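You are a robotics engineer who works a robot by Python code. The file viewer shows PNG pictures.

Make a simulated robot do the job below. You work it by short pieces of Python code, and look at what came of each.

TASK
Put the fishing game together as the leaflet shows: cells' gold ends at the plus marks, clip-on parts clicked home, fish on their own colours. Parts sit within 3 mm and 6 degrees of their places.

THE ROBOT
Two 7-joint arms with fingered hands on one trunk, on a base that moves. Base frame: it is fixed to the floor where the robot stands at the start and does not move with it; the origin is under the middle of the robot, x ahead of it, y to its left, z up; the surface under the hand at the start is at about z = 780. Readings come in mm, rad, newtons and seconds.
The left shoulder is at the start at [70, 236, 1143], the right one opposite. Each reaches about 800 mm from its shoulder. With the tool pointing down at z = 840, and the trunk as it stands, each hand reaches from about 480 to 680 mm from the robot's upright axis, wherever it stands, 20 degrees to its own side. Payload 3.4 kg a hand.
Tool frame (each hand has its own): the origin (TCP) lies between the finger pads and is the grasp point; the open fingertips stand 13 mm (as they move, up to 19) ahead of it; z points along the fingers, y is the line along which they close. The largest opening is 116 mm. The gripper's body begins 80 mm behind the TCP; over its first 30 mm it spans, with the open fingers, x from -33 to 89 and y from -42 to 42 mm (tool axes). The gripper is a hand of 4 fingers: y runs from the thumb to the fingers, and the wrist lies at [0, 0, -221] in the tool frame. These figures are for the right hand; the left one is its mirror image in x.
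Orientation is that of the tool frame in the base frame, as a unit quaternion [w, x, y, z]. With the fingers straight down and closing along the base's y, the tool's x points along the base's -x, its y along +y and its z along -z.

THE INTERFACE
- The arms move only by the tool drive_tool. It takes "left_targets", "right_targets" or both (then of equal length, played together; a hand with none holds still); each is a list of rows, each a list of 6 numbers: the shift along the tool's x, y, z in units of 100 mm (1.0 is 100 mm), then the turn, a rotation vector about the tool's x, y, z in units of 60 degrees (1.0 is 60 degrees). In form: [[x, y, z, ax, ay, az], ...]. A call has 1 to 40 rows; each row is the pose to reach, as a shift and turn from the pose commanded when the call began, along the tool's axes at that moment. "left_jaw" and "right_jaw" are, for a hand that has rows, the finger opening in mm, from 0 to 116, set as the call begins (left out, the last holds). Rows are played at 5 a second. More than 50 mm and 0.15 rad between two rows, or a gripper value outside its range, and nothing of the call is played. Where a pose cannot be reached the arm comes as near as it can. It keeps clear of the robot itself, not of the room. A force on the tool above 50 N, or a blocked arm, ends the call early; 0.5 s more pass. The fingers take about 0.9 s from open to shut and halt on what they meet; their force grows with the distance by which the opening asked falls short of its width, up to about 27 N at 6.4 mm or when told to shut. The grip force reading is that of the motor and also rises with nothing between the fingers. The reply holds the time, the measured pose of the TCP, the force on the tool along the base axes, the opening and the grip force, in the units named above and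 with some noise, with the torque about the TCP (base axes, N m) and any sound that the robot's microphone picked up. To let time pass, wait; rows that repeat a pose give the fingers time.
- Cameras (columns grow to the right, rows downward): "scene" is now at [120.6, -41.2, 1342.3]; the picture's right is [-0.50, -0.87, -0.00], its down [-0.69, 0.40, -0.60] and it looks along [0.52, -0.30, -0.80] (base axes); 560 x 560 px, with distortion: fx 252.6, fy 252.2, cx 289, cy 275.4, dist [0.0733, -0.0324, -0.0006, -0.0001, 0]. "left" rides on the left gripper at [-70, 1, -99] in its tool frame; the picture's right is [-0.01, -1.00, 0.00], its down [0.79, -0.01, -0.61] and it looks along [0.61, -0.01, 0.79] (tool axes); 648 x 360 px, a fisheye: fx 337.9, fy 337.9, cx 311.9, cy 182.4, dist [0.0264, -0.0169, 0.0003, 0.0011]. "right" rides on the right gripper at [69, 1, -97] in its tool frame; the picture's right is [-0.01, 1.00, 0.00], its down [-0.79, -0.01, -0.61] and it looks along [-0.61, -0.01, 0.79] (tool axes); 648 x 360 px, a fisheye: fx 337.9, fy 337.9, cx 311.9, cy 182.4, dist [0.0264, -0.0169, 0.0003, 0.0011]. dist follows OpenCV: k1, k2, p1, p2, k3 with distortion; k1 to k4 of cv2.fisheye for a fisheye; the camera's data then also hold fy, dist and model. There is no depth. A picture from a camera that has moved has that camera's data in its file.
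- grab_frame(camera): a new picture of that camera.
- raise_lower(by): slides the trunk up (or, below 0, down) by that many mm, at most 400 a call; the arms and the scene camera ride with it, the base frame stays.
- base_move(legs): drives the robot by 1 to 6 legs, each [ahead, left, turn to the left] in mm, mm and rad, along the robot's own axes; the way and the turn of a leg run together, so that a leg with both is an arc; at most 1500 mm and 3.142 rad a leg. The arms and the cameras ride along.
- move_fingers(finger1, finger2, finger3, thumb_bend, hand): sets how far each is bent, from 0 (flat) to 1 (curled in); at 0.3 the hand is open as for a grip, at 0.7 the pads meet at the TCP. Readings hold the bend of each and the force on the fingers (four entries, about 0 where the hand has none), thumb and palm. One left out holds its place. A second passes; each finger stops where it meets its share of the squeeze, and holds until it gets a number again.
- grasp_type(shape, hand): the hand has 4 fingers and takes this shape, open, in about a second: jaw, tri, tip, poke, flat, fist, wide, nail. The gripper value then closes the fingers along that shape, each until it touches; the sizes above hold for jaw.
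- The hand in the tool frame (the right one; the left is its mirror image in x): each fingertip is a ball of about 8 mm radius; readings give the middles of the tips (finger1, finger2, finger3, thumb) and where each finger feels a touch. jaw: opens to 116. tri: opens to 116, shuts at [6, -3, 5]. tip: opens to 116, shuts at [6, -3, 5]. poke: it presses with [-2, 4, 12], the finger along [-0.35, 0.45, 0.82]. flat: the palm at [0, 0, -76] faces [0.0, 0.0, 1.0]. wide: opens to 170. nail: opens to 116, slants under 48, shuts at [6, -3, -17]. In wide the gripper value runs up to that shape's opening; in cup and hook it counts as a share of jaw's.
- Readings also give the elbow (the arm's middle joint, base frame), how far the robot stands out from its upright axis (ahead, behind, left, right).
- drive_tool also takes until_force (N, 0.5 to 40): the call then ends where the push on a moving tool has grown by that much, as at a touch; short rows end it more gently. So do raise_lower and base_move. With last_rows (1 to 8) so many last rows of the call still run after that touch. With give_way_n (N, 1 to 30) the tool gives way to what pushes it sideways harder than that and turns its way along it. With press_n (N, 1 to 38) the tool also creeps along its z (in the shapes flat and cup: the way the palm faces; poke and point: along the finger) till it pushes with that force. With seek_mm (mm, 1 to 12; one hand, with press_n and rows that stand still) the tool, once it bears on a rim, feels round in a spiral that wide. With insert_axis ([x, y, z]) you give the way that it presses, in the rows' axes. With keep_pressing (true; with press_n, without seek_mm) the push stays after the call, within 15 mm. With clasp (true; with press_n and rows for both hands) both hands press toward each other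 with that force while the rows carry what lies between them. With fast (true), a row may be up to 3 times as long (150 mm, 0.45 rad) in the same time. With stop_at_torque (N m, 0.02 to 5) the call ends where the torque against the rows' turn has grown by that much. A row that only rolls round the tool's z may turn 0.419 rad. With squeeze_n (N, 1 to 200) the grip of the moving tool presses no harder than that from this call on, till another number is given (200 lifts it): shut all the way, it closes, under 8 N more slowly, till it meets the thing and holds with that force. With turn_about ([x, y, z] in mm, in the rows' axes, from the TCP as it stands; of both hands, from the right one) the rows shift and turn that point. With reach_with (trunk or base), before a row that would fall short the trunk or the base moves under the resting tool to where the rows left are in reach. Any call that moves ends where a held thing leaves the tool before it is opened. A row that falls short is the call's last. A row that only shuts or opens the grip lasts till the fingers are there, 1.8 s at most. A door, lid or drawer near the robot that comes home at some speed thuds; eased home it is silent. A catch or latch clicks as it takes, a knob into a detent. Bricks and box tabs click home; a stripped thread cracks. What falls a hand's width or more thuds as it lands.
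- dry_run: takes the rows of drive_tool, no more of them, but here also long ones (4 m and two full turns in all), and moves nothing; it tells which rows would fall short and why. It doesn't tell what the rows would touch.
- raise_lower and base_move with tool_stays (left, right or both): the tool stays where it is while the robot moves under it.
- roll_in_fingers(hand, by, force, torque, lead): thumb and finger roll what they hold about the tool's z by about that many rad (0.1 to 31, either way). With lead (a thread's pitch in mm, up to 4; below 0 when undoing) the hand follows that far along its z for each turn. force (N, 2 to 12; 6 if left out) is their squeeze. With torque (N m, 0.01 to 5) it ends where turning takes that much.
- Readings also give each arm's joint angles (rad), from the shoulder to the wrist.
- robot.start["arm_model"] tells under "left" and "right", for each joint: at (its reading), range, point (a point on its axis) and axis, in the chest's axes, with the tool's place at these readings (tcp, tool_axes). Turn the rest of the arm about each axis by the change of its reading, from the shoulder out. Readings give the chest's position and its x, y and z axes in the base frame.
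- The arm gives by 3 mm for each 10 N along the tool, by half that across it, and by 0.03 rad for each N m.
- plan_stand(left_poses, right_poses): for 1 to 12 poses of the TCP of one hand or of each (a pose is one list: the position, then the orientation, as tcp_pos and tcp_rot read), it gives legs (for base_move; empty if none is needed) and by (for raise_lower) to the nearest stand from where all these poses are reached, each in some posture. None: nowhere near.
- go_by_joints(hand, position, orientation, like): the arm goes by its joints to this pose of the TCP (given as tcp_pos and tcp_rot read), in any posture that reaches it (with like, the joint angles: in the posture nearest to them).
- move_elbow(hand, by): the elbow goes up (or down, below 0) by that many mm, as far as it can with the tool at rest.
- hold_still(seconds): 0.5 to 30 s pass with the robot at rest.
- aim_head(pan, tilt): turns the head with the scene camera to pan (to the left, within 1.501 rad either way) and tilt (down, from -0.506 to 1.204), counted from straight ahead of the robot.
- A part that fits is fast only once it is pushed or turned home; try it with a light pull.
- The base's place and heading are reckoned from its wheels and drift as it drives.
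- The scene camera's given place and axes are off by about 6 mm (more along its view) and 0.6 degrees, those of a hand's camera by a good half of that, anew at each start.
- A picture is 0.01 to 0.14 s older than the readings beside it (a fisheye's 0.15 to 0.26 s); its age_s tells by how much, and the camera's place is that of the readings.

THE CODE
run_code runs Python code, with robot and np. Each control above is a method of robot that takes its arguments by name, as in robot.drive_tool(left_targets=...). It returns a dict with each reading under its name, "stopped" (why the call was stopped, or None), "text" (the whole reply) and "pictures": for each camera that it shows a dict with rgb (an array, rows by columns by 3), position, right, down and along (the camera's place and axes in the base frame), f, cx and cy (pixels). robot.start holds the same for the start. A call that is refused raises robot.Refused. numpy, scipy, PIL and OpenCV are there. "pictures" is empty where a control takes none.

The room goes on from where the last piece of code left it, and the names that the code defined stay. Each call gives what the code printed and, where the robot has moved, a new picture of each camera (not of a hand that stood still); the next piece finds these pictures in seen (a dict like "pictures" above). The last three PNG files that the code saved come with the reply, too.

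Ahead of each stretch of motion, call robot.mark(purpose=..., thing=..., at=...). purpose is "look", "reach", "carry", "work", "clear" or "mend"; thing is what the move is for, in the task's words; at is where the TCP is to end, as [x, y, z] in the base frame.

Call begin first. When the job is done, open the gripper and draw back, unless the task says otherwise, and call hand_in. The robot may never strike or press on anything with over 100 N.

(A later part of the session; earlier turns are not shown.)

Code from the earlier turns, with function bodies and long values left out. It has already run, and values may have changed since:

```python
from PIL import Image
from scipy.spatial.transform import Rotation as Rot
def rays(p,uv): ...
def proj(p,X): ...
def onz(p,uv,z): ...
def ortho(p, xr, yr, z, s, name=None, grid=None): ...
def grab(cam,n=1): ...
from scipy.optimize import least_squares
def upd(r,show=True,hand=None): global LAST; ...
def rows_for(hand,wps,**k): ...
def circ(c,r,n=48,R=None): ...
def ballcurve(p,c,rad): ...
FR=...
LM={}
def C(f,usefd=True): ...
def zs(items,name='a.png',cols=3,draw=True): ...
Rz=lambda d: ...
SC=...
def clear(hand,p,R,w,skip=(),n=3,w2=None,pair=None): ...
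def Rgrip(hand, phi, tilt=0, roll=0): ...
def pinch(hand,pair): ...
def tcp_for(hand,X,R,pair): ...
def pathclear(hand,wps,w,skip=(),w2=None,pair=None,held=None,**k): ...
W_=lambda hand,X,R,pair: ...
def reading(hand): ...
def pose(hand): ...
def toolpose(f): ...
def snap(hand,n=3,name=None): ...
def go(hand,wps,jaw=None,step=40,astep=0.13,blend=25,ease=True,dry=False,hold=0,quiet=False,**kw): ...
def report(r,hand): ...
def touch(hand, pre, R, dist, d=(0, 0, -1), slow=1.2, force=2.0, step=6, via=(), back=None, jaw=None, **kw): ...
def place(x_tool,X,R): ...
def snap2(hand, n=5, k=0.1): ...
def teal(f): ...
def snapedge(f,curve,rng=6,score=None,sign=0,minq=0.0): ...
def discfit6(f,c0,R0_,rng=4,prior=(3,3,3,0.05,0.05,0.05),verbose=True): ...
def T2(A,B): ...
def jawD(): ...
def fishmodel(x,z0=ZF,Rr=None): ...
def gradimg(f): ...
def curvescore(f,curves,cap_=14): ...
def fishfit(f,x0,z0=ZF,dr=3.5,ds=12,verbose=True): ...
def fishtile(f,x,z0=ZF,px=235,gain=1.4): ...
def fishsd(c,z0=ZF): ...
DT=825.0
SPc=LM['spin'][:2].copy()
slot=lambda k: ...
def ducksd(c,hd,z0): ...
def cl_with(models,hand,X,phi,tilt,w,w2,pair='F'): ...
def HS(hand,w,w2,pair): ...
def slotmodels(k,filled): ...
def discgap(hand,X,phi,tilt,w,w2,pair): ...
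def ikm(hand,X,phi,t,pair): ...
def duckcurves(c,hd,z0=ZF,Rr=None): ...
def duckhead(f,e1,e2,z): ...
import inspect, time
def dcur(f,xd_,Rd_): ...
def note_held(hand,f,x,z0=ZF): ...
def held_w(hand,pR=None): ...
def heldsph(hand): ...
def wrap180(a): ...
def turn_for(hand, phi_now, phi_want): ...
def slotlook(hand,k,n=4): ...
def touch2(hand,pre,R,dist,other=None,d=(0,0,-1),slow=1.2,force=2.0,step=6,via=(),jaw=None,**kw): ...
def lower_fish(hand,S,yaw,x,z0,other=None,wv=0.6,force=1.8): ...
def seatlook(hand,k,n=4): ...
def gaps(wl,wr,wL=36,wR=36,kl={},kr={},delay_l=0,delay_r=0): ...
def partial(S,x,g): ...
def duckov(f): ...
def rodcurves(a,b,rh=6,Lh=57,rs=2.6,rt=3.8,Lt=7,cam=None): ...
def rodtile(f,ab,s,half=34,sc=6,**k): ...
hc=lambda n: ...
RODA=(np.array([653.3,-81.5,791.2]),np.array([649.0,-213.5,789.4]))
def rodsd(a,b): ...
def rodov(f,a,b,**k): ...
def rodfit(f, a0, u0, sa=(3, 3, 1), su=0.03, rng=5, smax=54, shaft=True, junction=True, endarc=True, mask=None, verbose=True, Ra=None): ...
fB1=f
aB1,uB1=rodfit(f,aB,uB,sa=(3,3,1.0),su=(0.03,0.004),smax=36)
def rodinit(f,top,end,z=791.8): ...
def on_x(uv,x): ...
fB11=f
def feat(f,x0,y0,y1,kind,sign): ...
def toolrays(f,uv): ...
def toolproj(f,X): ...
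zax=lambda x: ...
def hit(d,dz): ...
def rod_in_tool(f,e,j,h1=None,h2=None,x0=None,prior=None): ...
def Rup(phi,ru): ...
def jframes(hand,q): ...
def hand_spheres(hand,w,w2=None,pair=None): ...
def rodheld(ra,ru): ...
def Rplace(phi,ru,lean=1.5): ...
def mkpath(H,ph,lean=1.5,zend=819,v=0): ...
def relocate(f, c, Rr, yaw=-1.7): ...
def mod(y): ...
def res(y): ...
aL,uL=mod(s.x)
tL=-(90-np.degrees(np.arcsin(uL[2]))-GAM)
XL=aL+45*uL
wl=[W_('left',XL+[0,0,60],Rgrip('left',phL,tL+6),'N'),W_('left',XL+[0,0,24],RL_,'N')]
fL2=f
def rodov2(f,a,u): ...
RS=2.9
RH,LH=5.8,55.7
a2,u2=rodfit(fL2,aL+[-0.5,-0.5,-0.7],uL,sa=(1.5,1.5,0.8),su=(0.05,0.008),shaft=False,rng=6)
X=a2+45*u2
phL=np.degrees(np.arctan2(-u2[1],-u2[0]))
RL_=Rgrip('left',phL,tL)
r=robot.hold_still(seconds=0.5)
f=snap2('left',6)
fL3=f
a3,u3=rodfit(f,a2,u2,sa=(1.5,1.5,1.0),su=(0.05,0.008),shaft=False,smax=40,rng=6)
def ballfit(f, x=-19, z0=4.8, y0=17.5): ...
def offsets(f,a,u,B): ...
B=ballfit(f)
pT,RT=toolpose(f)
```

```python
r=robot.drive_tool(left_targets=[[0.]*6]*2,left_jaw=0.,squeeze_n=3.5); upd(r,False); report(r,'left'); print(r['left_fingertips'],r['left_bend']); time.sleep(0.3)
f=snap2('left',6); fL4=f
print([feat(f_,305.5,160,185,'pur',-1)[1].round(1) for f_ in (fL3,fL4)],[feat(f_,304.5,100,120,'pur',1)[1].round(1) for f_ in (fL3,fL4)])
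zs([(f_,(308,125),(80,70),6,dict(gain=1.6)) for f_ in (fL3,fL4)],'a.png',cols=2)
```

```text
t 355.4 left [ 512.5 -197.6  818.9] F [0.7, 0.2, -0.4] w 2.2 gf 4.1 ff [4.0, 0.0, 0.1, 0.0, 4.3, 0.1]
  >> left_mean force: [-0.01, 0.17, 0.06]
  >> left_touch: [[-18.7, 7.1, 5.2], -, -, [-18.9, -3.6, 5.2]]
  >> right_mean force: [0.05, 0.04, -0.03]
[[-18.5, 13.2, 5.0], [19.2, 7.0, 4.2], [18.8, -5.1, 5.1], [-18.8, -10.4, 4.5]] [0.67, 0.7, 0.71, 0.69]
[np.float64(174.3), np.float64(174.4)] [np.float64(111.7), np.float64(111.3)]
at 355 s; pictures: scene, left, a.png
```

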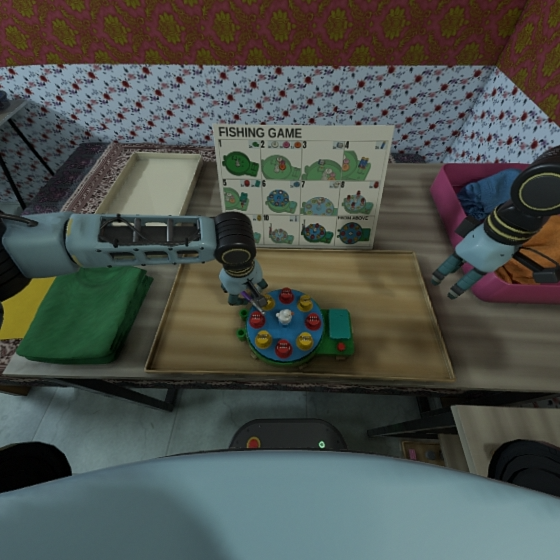

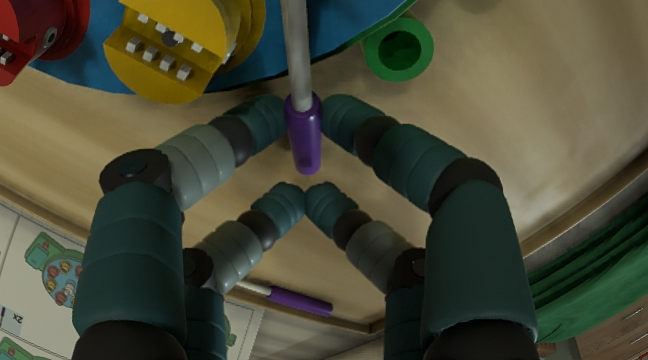

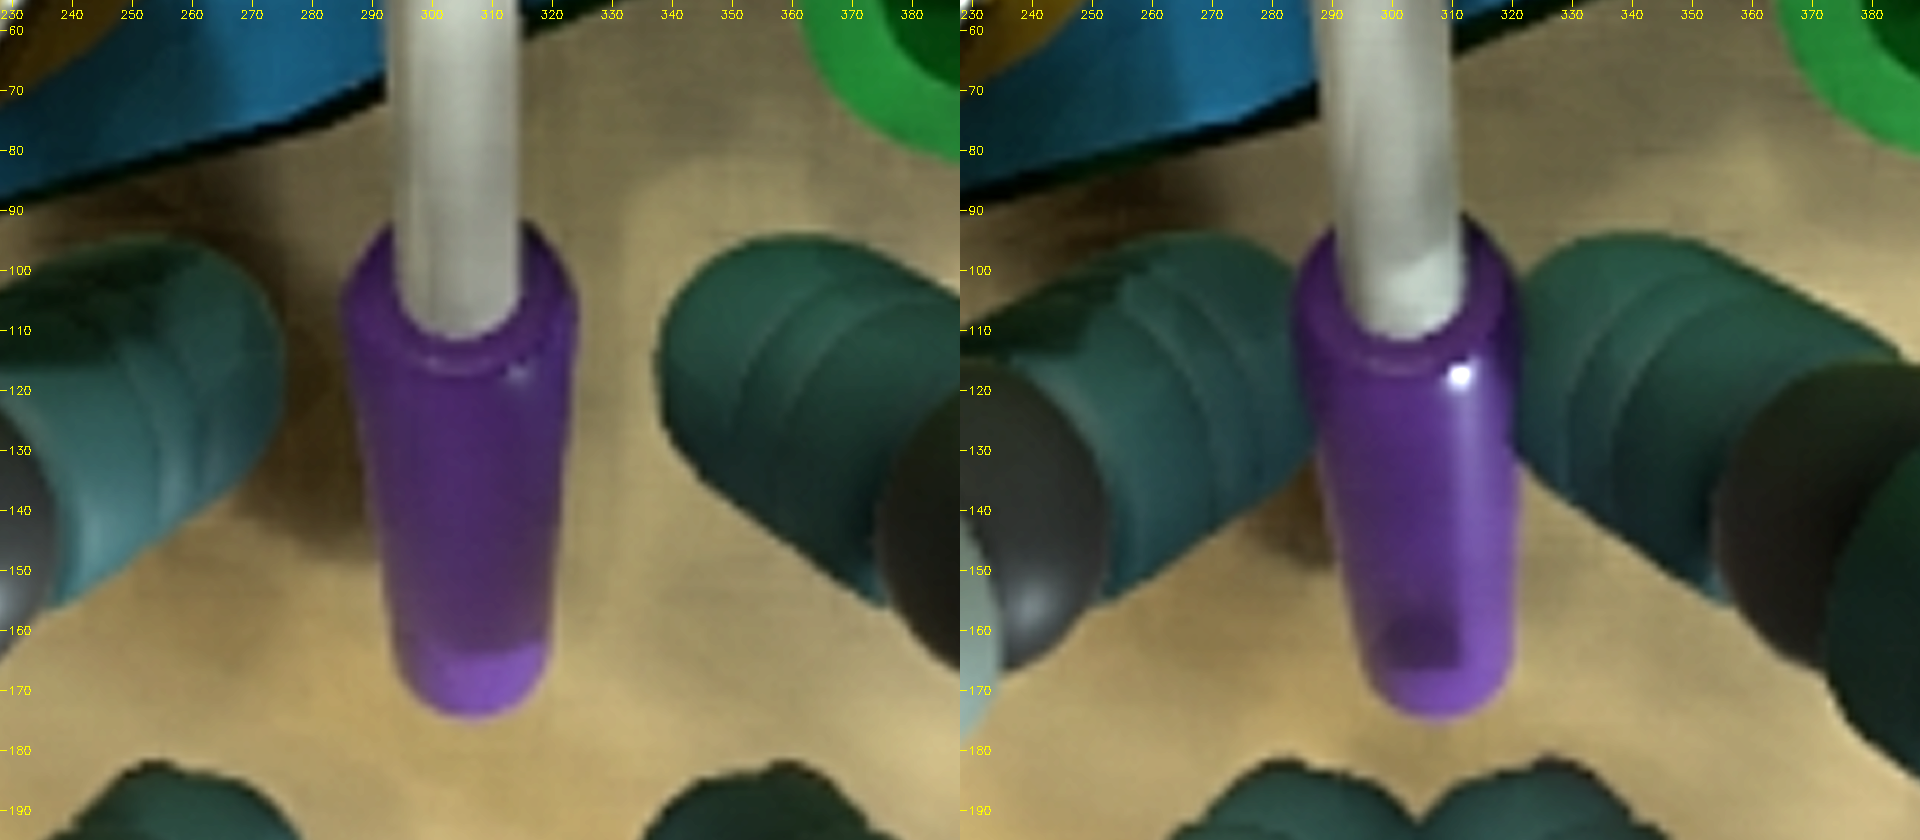

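```python
def rod_tool_fit(f,a_t,u_t,e,j,sa=(0.6,1.5,0.6),su=(0.05,0.03),s0=46.8,sh=None):
    # the rod in the hand from the handle's end and the junction (and a point of the shaft), the pinch point held near its prior
    o,_=toolrays(f,[[300,100]]); m0=a_t+s0*u_t; e1=np.array([0,1.,0]); e1-=(e1@u_t)*u_t; e1/=np.linalg.norm(e1); e2=np.cross(u_t,e1)
    def mod(y):
        u=u_t+y[3]*e1+y[4]*e2; u/=np.linalg.norm(u); a=m0+y[0]*u_t+y[1]*e1+y[2]*e2-s0*u; w=o-a; w-=(w@u)*u; w/=np.linalg.norm(w); return a,u,w
    def res(y):
        a,u,w=mod(y); out=[(toolproj(f,a+0.4*u+5.45*w)[0]-e)/0.3,(toolproj(f,a+LH*u+2.9*w)[0]-j)/0.3,y[:3]/np.array(sa),y[3:]/np.array(su)]
        if sh is not None:
            _,d=toolrays(f,[sh]); m=np.cross(d[0],u); out.append([(m@(o-a))/np.linalg.norm(m)/0.1])
        return np.concatenate(out)
    s=least_squares(res,np.zeros(5),x_scale=[1,1,1,.02,.02]); a,u,_=mod(s.x); print(f,'in tool: end',a,'dir',np.round(u,4).tolist(),'change',s.x[:3].round(2),np.degrees(s.x[3:]).round(2),'res',s.fun[:4].round(1)); return a,u
pT,RT=toolpose(fL3); a_t=RT.T@(a3-pT); u_t=RT.T@u3
zs([(f_,(305,20),(40,20),10,dict(gain=1.3)) for f_ in (fL3,fL4)],'a.png',cols=2)
a_t,u_t=rod_tool_fit(fL3,a_t,u_t,(306.7,174.3),(304.6,111.7))
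ra,ru=rod_tool_fit(fL4,a_t,u_t,(307.3,174.4),(302.2,111.3))
print('pinch point',ra+46.8*ru,'gamma',np.degrees(np.arccos(-ru[2])))
def Rup(phi,ru):
    R=Rgrip('left',phi,np.degrees(np.arccos(-ru[2]))); v=R@ru; ax=np.cross(v,[0,0,1.]); return Rot.from_rotvec(ax/np.linalg.norm(ax)*np.arcsin(np.linalg.norm(ax))).as_matrix()@R
SC.pop('rodB',None)
p,R=pose('left'); RP=Rup(72,ru); m_t=ra+46.8*ru; m0=p+R@m_t
Rmid=lambda t:R@Rot.from_rotvec(Rot.from_matrix(R.T@RP).as_rotvec()*t).as_matrix()
wl=[place(m_t,m0+[2,2,24],Rmid(0.03)),place(m_t,[486,-194,878],Rmid(0.6)),place(ra,[*LM['HF'][:2],830],RP),place(ra,[*LM['HF'][:2],817.5],RP)]
kl=dict(step=24,blend=14)
print(pathclear('left',wl,8,w2=0,pair='N',held=rodheld(ra,ru),**kl)); rows=rows_for('left',wl,**kl); print(len(rows)); print(robot.dry_run(left_targets=rows_for('left',wl+[(wl[-1][0]-[0,0,30],RP)],**kl))['text'][:200])
```

```text
l174 in tool: end [18.27  0.55 32.3 ] dir [-0.8006, 0.0032, -0.5992] change [ 0.03 -0.11 -0.05] [-0.33 -0.13] res [ 0. -0. -0.  0.]
l175 in tool: end [18.28  0.51 32.2 ] dir [-0.8025, 0.019, -0.5964] change [ 0.04  0.7  -0.07] [ 0.91 -0.19] res [-0. -0.  0.  0.]
pinch point [-19.27   1.4    4.29] gamma 53.387093200568465
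[(1.5, 'HF', 'held', [465.0, -184.0, 851.0]), (5.6, 's2', 'held', [513.0, -197.0, 832.0]), (6.1, 'rim', 'held', [465.0, -184.0, 851.0]), (8.8, 'disc', 'held', [465.0, -184.0, 851.0])]
13
every row is in reach
left fingertips at the last pose, as now bent (base frame): [[473.0, -203.0, 833.0], [475.0, -179.0, 803.0], [463.0, -176.0, 802.0], [451.0, -196.0, 833.0]]
at 355 s; pictures: scene, a.png
```

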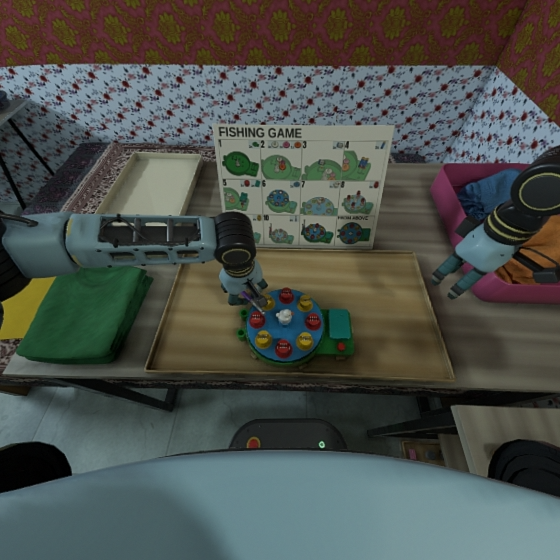

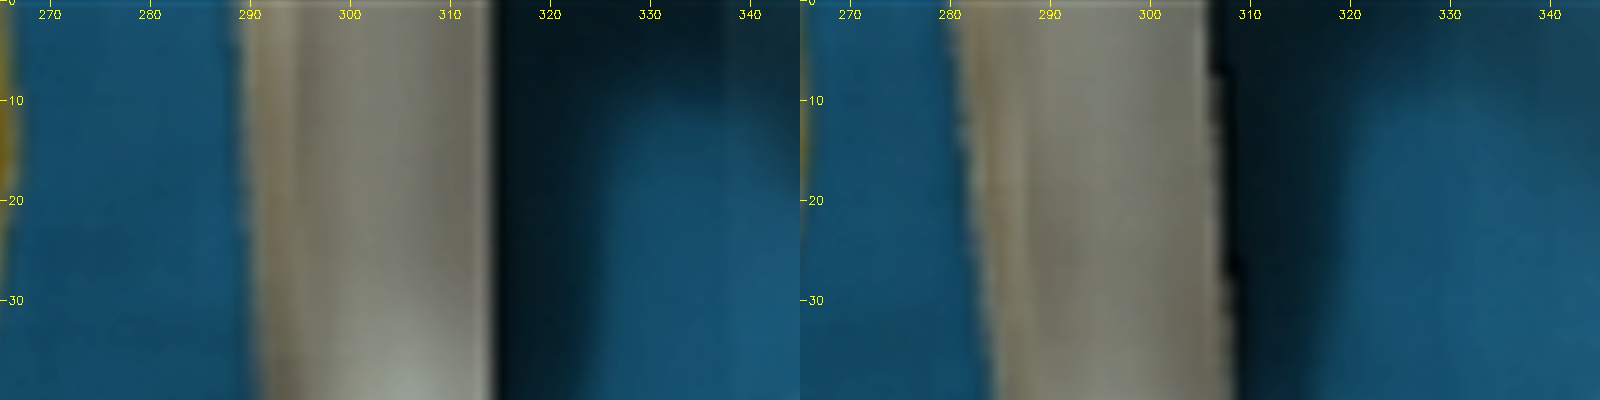

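```python
wl[-1]=(wl[-1][0]+[0,0,0.5],RP)
robot.mark(purpose='carry',thing='rod',at=[float(v) for v in place(ra,[*LM['HF'][:2],789],RP)[0]])
r=go('left',wl,hold=2,**kl); print(r['left_fingertips'])
f=snap('left',6); fP3=f
pp,RR=toolpose(f)
zs([(f,(308,140),(120,138),3.6,dict(gain=1.5,curves=rodov2(f,pp+RR@ra,RR@ru)+hc('HN')+hc('HF'))),(f,(306,150),(50,50),9,dict(gain=2.0))],'a.png',cols=2)
```

```text
t 358.5 left [ 464.2 -183.8  849.7] F [-0.2, 0.2, 0.2] w 2.1 gf 3.4 ff [4.2, 0.0, 0.0, 0.1, 4.1, 0.1]
  >> left_mean force: [0.15, -0.03, -0.28]
  >> left_touch: [[-19.4, 6.9, 5.7], -, -, [-18.7, -4.5, 5.2]]
  >> right_mean force: [0.05, 0.03, -0.1]
  rows 15 err [-1.12  0.53 -2.17] [-0.3  -0.37  0.17] q [1.066, 1.075, -1.478, 1.805, 2.239, -1.023, 0.01]
[[-18.5, 13.2, 5.0], [19.2, 7.0, 4.2], [18.8, -5.1, 5.1], [-18.8, -10.4, 4.5]]
at 359 s; pictures: scene, left, a.png
```

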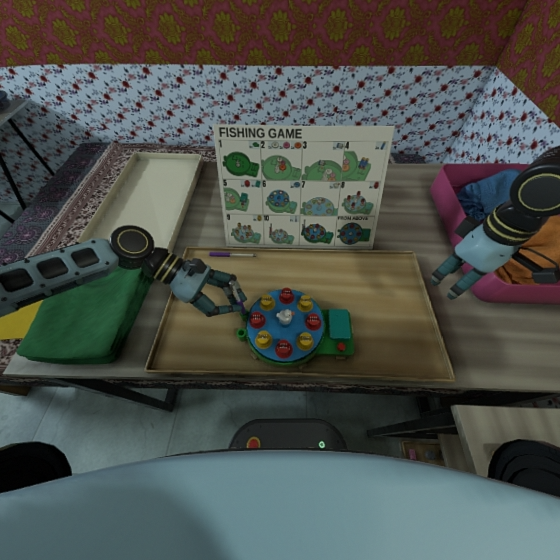

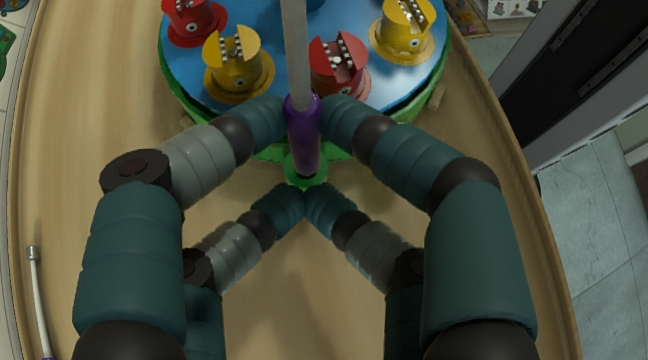

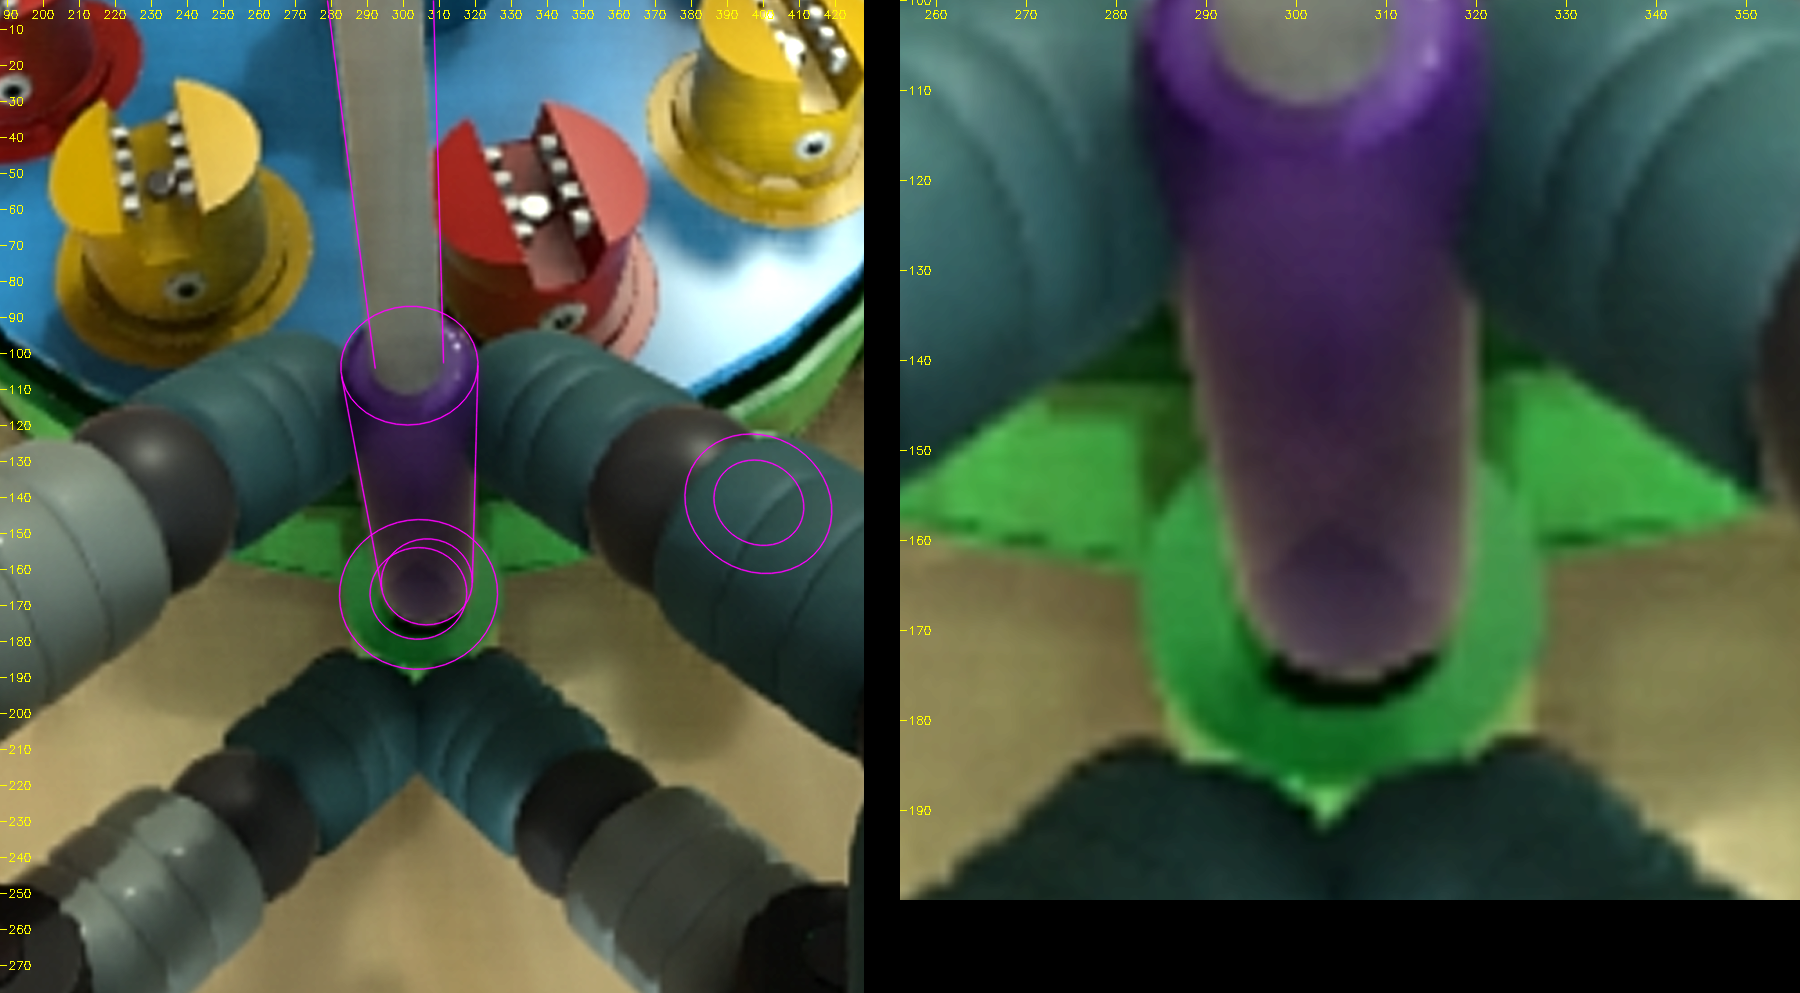

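```python
def holdfit(f,c0,z,hole_pts=(),mask=None):
    im=FR[f][1]['rgb'].astype(np.float32); cam=C(f); c=np.array(c0[:2],float)
    gr=(im[...,1]-im[...,0])
    for it in range(2):
        E,q=snapedge(f,circ([*c,z],10.3,90),3.5,gr,-1,6); E2,q2=snapedge(f,circ([*c,z],6.4,90),3.5,im[...,1],1,14)
        if mask: E=E[mask(E,0)]; E2=E2[mask(E2,1)]
        P=onz(cam,E,z); P2=onz(cam,E2,z) if len(E2) else np.zeros((0,3))
        s=least_squares(lambda y:np.r_[np.linalg.norm(P[:,:2]-y[:2],axis=1)-y[2],np.linalg.norm(P2[:,:2]-y[:2],axis=1)-y[3],(y[2]-10.4)*0.7,(y[3]-6.4)*3],[*c,10.3,6.4],loss='soft_l1',f_scale=0.15); c=s.x[:2]
    print('holder',s.x,len(E),len(E2)); return c,E,E2
c,Rr=discfit6(fP3,np.r_[SPc,DT],Rz(-1.7)); dz=c[2]-DT
hcn,E,E2=holdfit(fP3,LM['HF'],813+dz,mask=lambda E,k:((E[:,1]>163)&(E[:,1]<176)) if k==0 else (E[:,1]>169))
ra2,ru2=rod_tool_fit(fP3,ra,ru,(306.3,feat(fP3,306,165,180,'pur',-1)[1]),(301.3,feat(fP3,301.3,100,120,'pur',1)[1]))
pp,RR=toolpose(fP3); print('end',pp+RR@ra2,'dir',RR@ru2,'lean',np.degrees((RR@ru2)[:2]),'disc normal',np.degrees(Rr[:2,2]),'LM',LM['HF'][:2]+c[:2]-SPc)
zs([(fP3,(306,165),(35,30),12,dict(gain=2.0,curves=[circ([*hcn,813+dz],6.4),circ([*hcn,813+dz],10.4)]+rodov2(fP3,pp+RR@ra2,RR@ru2)[:1]))],'a.png',cols=1)
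```

```text
l176 disc [ 433.09 -295.13  823.67] ypr [-2.76  0.02 -0.02] mad 0.06 138
holder [ 461.12 -199.44   10.58    6.39] 18 22
l176 in tool: end [19.2   0.94 31.1 ] dir [-0.817, 0.0161, -0.5764] change [-0.09  0.29  0.27] [-0.16 -1.42] res [ 0.  -0.1  0.  -0. ]
end [ 461.42 -197.53  816.59] dir [-0.01 -0.02  1.  ] lean [-0.84 -1.1 ] disc normal [0.02 0.01] LM [ 460.79 -199.22]
at 359 s; pictures: a.png
```

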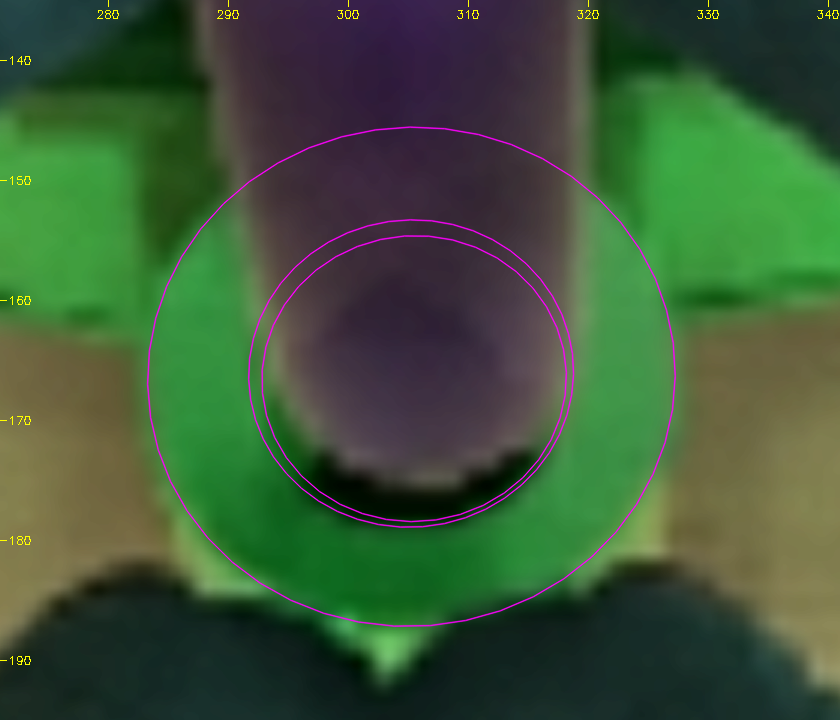

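```python
ra2,ru2=rod_tool_fit(fP3,ra,ru,(306.3,175.0),(301.3,111.5))
pp,RR=toolpose(fP3); en=pp+RR@ra2; v=RR@ru2; print('end',en,'lean',np.degrees(v[:2]),'hole',hcn)
p,R=pose('left'); ax=np.cross(v,[0,0,1.]); Rn=Rot.from_rotvec(0.8*ax).as_matrix()@R
tgt=np.r_[en[:2]+0.9*(hcn-en[:2]),813+dz+2.5]
pre,_=place(ra2,tgt,Rn); print('shift',pre-p)
r=touch('left',pre,Rn,9,slow=1.5,force=1.5,step=1.6); print(r['left_fingertips'])
f=snap2('left',6); fP4=f; pp,RR=toolpose(f); print('end',pp+RR@ra2)
zs([(f,(306,150),(50,55),9,dict(gain=2.0,curves=rodov2(f,pp+RR@ra2,RR@ru2)[1:2]))],'a.png',cols=1)
```

```text
l176 in tool: end [18.48  0.96 32.  ] dir [-0.8049, 0.0159, -0.5931] change [-0.03  0.3   0.09] [-0.18 -0.23] res [ 0. -0.  0. -0.]
end [ 461.08 -198.63  816.63] lean [-0.49  0.03] hole [ 461.12 -199.44]
shift [ 0.27 -0.73 -2.47]
t 360.6 left [ 465.8 -184.8  838.8] F [0.0, -0.7, 0.5] w 2.1 gf 3.3 ff [4.2, 0.0, 0.0, 0.1, 4.2, 0.0]
  >> left_touch: [[-19.0, 7.5, 5.1], -, -, [-19.4, -3.8, 5.1]]
  went 9.2 of 9.0 off line [1.63 0.01 0.  ] stopped None
[[-18.5, 13.2, 5.0], [19.2, 7.0, 4.2], [18.8, -5.1, 5.1], [-18.8, -10.4, 4.5]]
end [ 461.28 -199.24  805.31]
at 361 s; pictures: scene, left, a.png
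```

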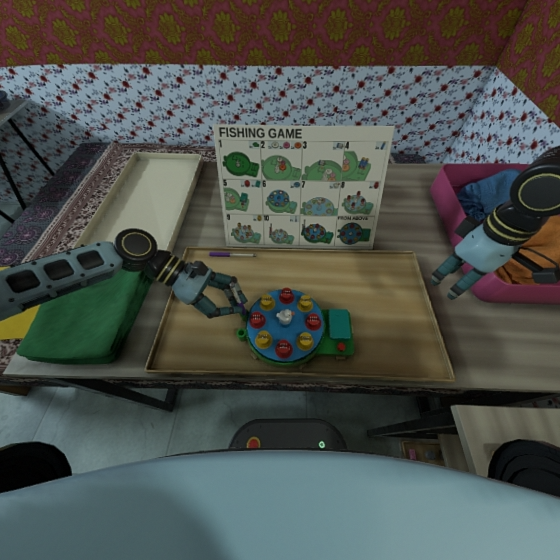

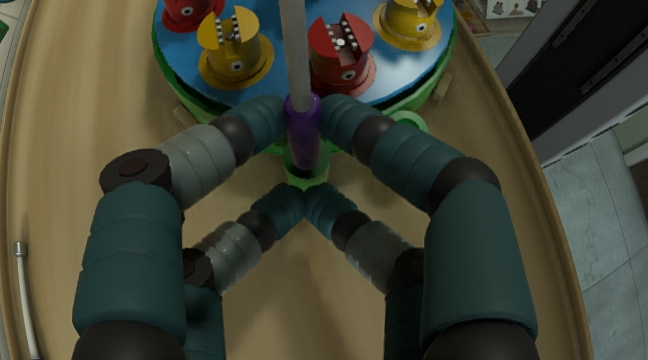

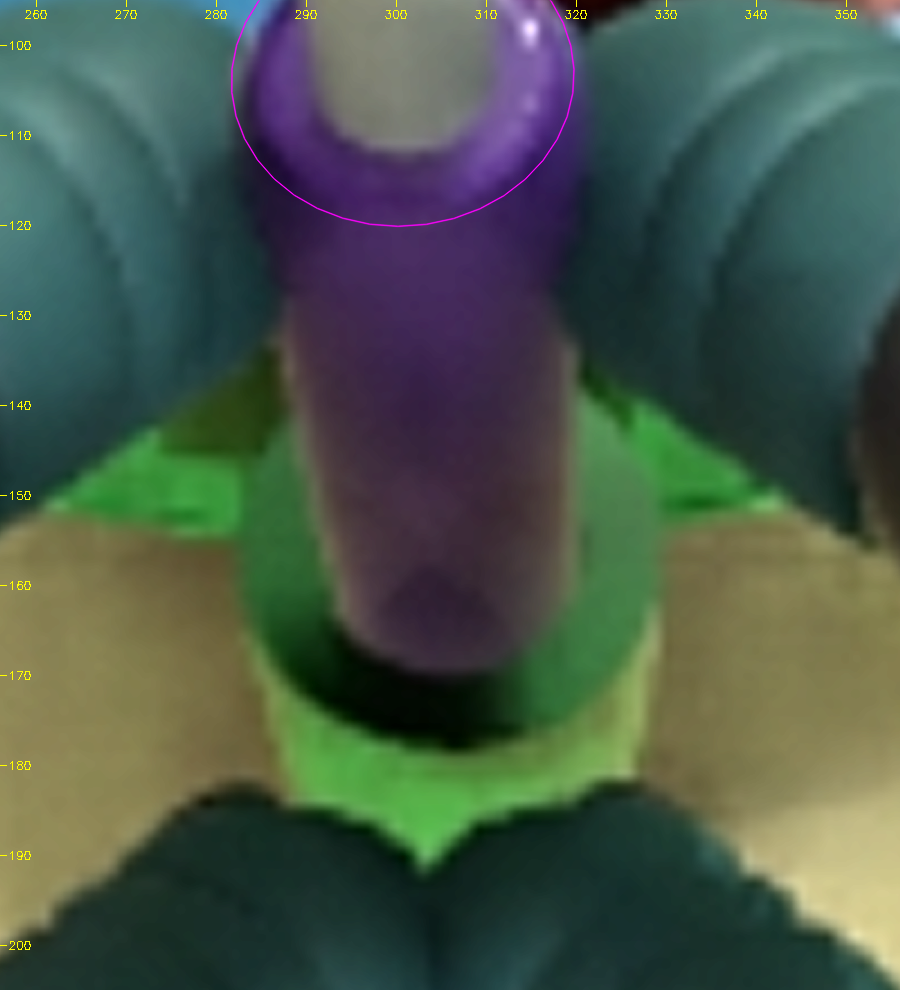

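```python
p,R=pose('left')
r=touch('left',p,R,20.5,slow=1.7,force=1.8); print(r['left_fingertips'])
f=snap2('left',6); fP5=f; pp,RR=toolpose(f); print('end',pp+RR@ra2, 'by reading',reading('left')[0]+RR@ra2)
c,Rr=discfit6(f,np.r_[SPc,DT],Rz(-1.7))
zs([(f,(306,140),(60,60),8,dict(gain=2.0,curves=rodov2(f,pp+RR@ra2,RR@ru2)[1:2]))],'a.png',cols=1)
```

```text
t 363.9 left [ 464.9 -183.9  822.2] F [-0.7, -0.5, 1.5] w 2.1 gf 3.5 ff [4.3, 0.0, 0.0, 0.0, 4.4, 0.0]
  >> left_touch: [[-18.8, 7.0, 4.8], -, -, [-19.5, -4.3, 5.2]]
  >> stopped in row 13 (left hand): the force on the tool changed by as much as was asked; the commanded pose now lies on the row's line, as far along as the tool got
  went 17.0 of 20.5 off line [0.54 0.78 0.  ] stopped stopped in row 13 (left hand): the force on the tool changed by as much as was asked; the commanded pose now lies on the row's line, as far along as the tool got
[[-18.5, 13.2, 5.0], [19.2, 7.0, 4.2], [18.8, -5.1, 5.1], [-18.8, -10.4, 4.5]]
end [ 461.57 -198.99  788.35] by reading [ 461.8  -198.47  788.36]
l178 disc [ 432.67 -294.88  824.91] ypr [-2.67 -0.15  0.08] mad 0.04 108
at 364 s; pictures: scene, left, a.png
```

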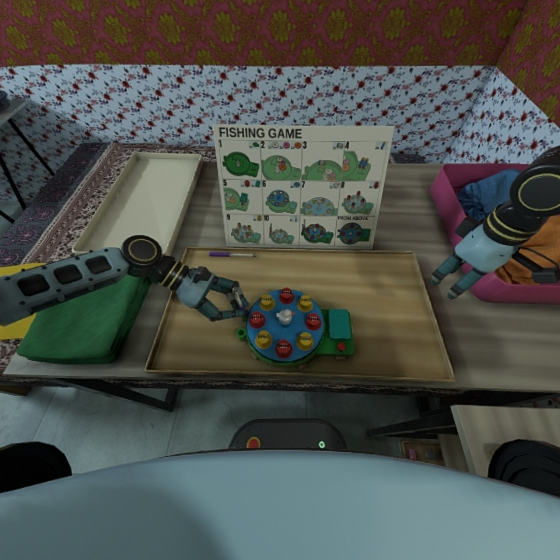

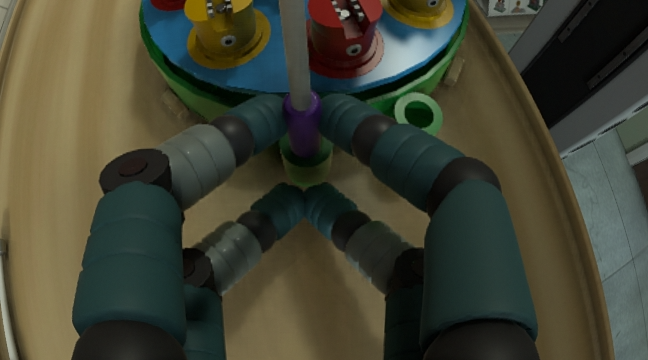

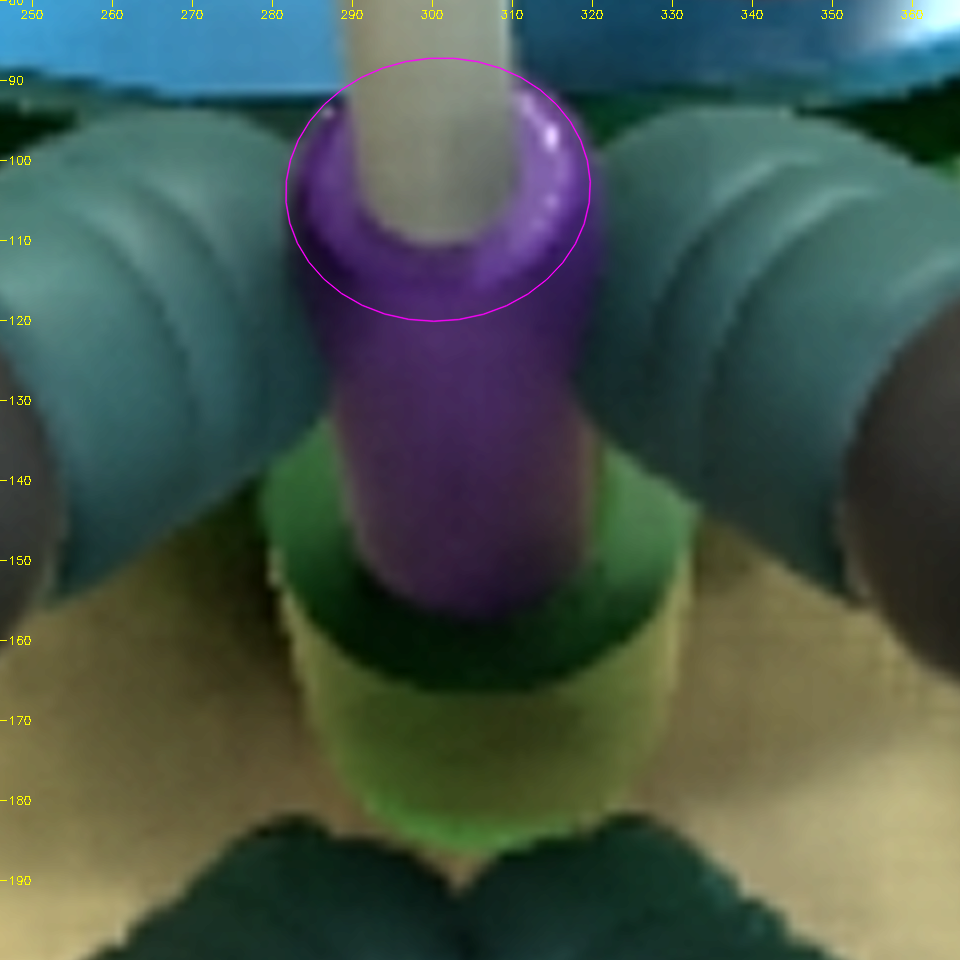

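```python
p,R=pose('left')
robot.mark(purpose='work',thing='rod',at=[float(v) for v in p-[0,0,2]])
r=touch('left',p,R,3.0,slow=0.75,force=3.5)
print(r['left_wrist_force'])
robot.mark(purpose='clear',thing='rod',at=[float(v) for v in p-R[:,2]*50])
r=robot.drive_tool(left_targets=[[0.]*6]*2,left_jaw=20.); upd(r,False); report(r,'left'); print(r['left_fingertips'])
f=snap('left',6); fP6=f
zs([(f,(306,120),(80,120),4,dict(gain=1.6))],'a.png',cols=1)
```

```text
t 365.5 left [ 466.4 -184.4  820.2] F [-0.3, -0.4, -0.3] w 1.5 gf 3.5 ff [3.2, 0.0, 0.0, 0.0, 3.3, 0.0]
  >> left_touch: [[-18.9, 6.6, 4.7], -, -, [-19.0, -4.0, 4.7]]
  >> stopped in row 4 (left hand): the force on the tool changed by as much as was asked; the commanded pose now lies on the row's line, as far along as the tool got
  went 2.0 of 3.0 off line [1.73 0.02 0.  ] stopped stopped in row 4 (left hand): the force on the tool changed by as much as was asked; the commanded pose now lies on the row's line, as far along as the tool got
[-0.3, -0.4, -0.3]
t 366.6 left [ 466.1 -184.4  820.5] F [0.0, -0.2, -0.3] w 18.9 gf 0.1 ff [0.0, 0.0, 0.0, 0.0, 0.1, 0.0]
  >> left_mean force: [-0.05, 0.0, -0.12]
  >> right_mean force: [0.04, -0.19, -0.12]
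[[-19.0, 17.5, 4.8], [18.9, 17.6, 5.2], [19.1, -18.1, 4.4], [-19.5, -18.1, 4.8]]
at 367 s; pictures: scene, left, a.png
```

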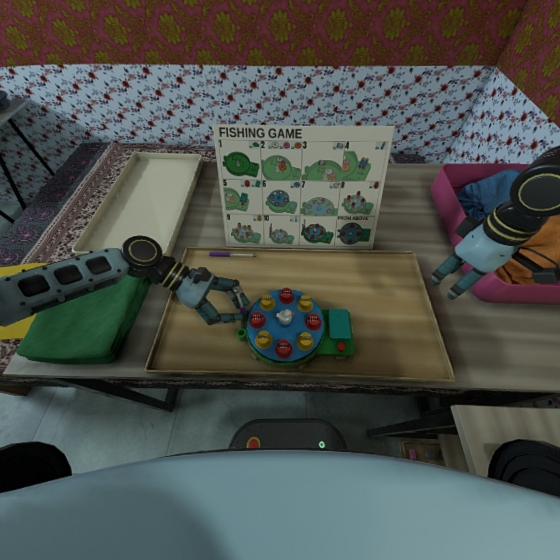

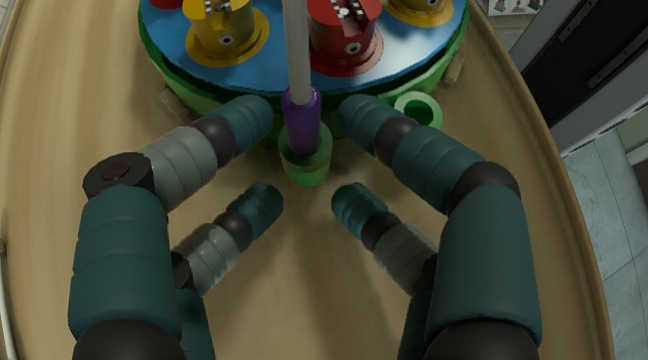

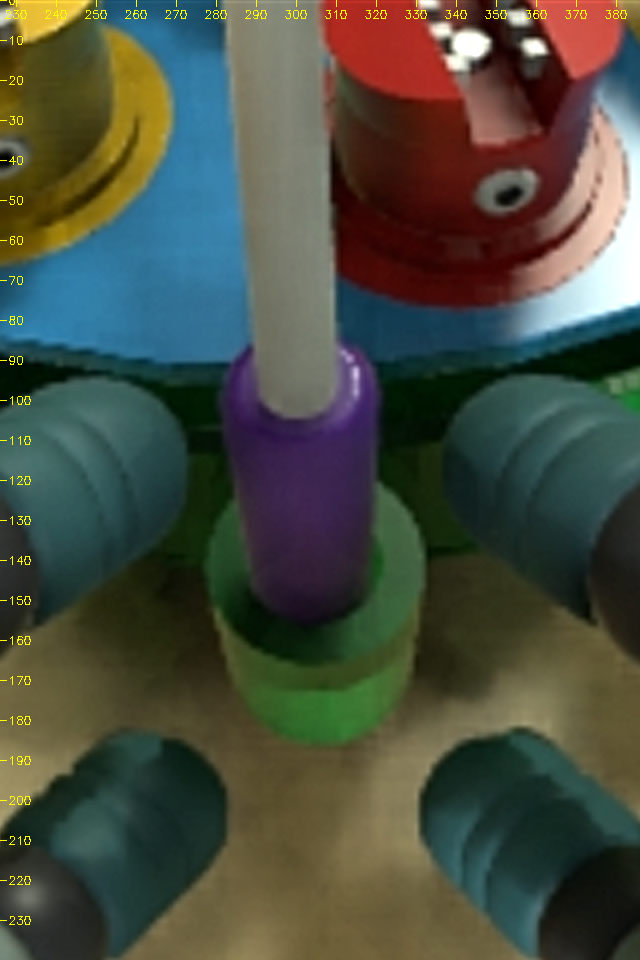

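```python
SC['rodF']=rodsd([*LM['HF'][:2],789],[*LM['HF'][:2],920])
FR['S11']=('scene',grab('scene',6))
im1=ortho(C('S11'),(480,760),(-160,160),783,3,grid=20); im2=ortho(C('l173'),(480,760),(-160,160),783,3,grid=20)
Image.fromarray(np.clip(np.hstack([im1,im2]).astype(float)*1.5,0,255).astype(np.uint8)).save('a.png')
for x in (580,610,640):
    P=np.array([[x,yy,788.] for yy in np.arange(-60,140,0.5)]); print(x,[(n,P[SC[n](P)<=0][[0,-1],1].tolist()) for n in ('wallL','ltray','shirts') if (SC[n](P)<=0).any()])
p,R=pose('left'); aA,bA=RODA; uA=(bA-aA)/np.linalg.norm(bA-aA); RvA=Rgrip('left',88.1,0); MA=aA+29*uA
out=-R[:,2]
wl=[(p+out*42,R),(np.array([540,-115,880.]),Rgrip('left',80,25)),(np.array([MA[0]-28,MA[1],852.]),RvA)]
print(pathclear('left',wl,19,step=34,blend=18),clear('left',*wl[-1],116)); print(robot.dry_run(left_targets=rows_for('left',wl,step=34,blend=18))['text'][:200])
```

```text
580 [('wallL', [-14.5, -10.0]), ('shirts', [65.5, 139.5])]
610 [('wallL', [-15.0, -10.5]), ('shirts', [64.5, 139.5])]
640 [('wallL', [-16.0, -11.5])]
[(3.7, 'rodF', 'tipN', [467.0, -178.0, 825.0]), (13.3, 'floor', 'tipF', [467.0, -178.0, 825.0]), (13.7, 'HF', 'tipF', [467.0, -178.0, 825.0]), (17.2, 'disc', 'tipN', [467.0, -178.0, 825.0])] [(18.3, 'leaflet', 'tipN'), (44.5, 'wallF', 'tipF'), (53.5, 'floor', 'tipN')]
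every row is in reach
left fingertips at the last pose, as now bent (base frame): [[642.0, -130.0, 848.0], [644.0, -92.0, 848.0], [608.0, -91.0, 848.0], [606.0, -129.0, 848.0]]
at 367 s; pictures: scene, a.png
```

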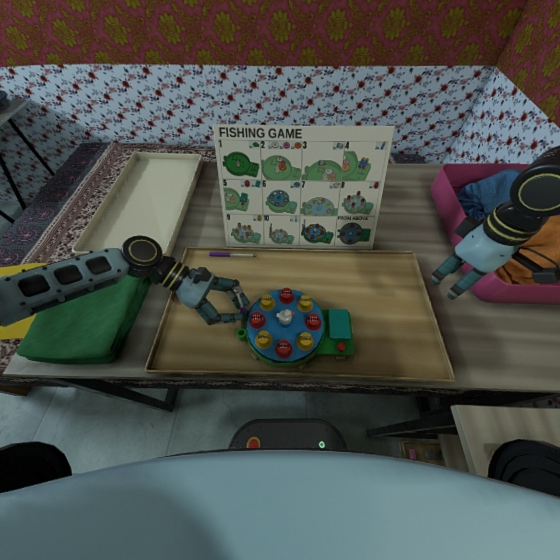

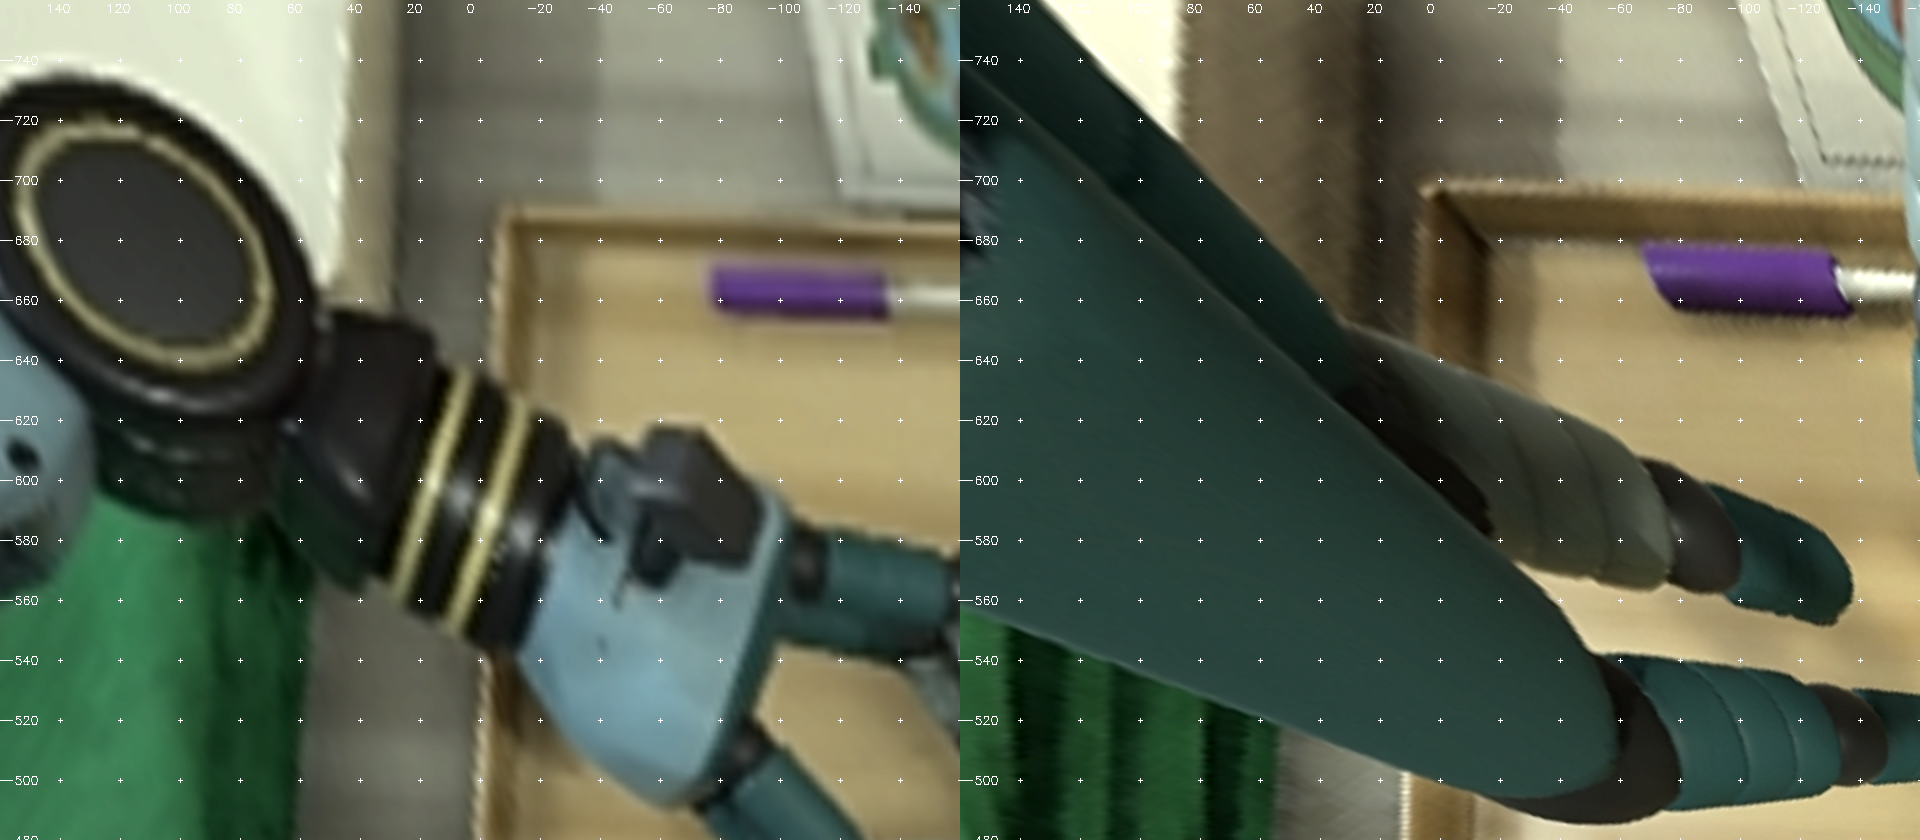

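```python
import inspect
p=grab('scene',3); Image.fromarray(p['rgb']).resize((1400,1400),Image.BICUBIC).save('s.png')
ortho(p,(380,760),(-420,120),790,3,'o.png',grid=50)
q=grab('left',3); Image.fromarray(q['rgb']).resize((1296,720),Image.BICUBIC).save('l.png')
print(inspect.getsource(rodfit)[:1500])
```

```text
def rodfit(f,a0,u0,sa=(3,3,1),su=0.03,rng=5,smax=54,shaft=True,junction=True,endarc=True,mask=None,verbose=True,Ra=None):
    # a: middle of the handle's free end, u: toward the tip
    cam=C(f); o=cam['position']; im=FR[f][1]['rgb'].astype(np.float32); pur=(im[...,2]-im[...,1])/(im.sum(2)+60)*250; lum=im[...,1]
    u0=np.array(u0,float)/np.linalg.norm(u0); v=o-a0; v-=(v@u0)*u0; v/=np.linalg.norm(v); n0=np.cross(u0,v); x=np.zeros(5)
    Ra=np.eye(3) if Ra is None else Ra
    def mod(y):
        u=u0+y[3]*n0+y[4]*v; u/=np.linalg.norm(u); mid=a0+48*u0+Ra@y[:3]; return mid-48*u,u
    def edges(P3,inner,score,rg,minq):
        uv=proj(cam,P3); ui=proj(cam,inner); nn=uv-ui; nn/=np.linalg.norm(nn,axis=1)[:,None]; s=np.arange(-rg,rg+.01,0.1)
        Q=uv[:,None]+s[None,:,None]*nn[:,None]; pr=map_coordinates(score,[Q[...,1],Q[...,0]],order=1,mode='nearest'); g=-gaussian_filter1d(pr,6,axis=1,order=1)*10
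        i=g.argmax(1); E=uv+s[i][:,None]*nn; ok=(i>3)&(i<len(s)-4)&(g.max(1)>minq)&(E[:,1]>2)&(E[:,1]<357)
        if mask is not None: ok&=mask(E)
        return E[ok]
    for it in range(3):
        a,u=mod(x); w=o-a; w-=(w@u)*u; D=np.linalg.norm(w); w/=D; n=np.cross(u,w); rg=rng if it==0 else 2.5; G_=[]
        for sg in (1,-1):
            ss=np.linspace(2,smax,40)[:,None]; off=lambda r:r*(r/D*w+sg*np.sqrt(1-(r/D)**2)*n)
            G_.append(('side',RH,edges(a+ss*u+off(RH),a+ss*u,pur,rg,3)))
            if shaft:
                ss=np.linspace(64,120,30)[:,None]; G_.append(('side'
at 367 s; pictures: s.png, o.png, l.png
```

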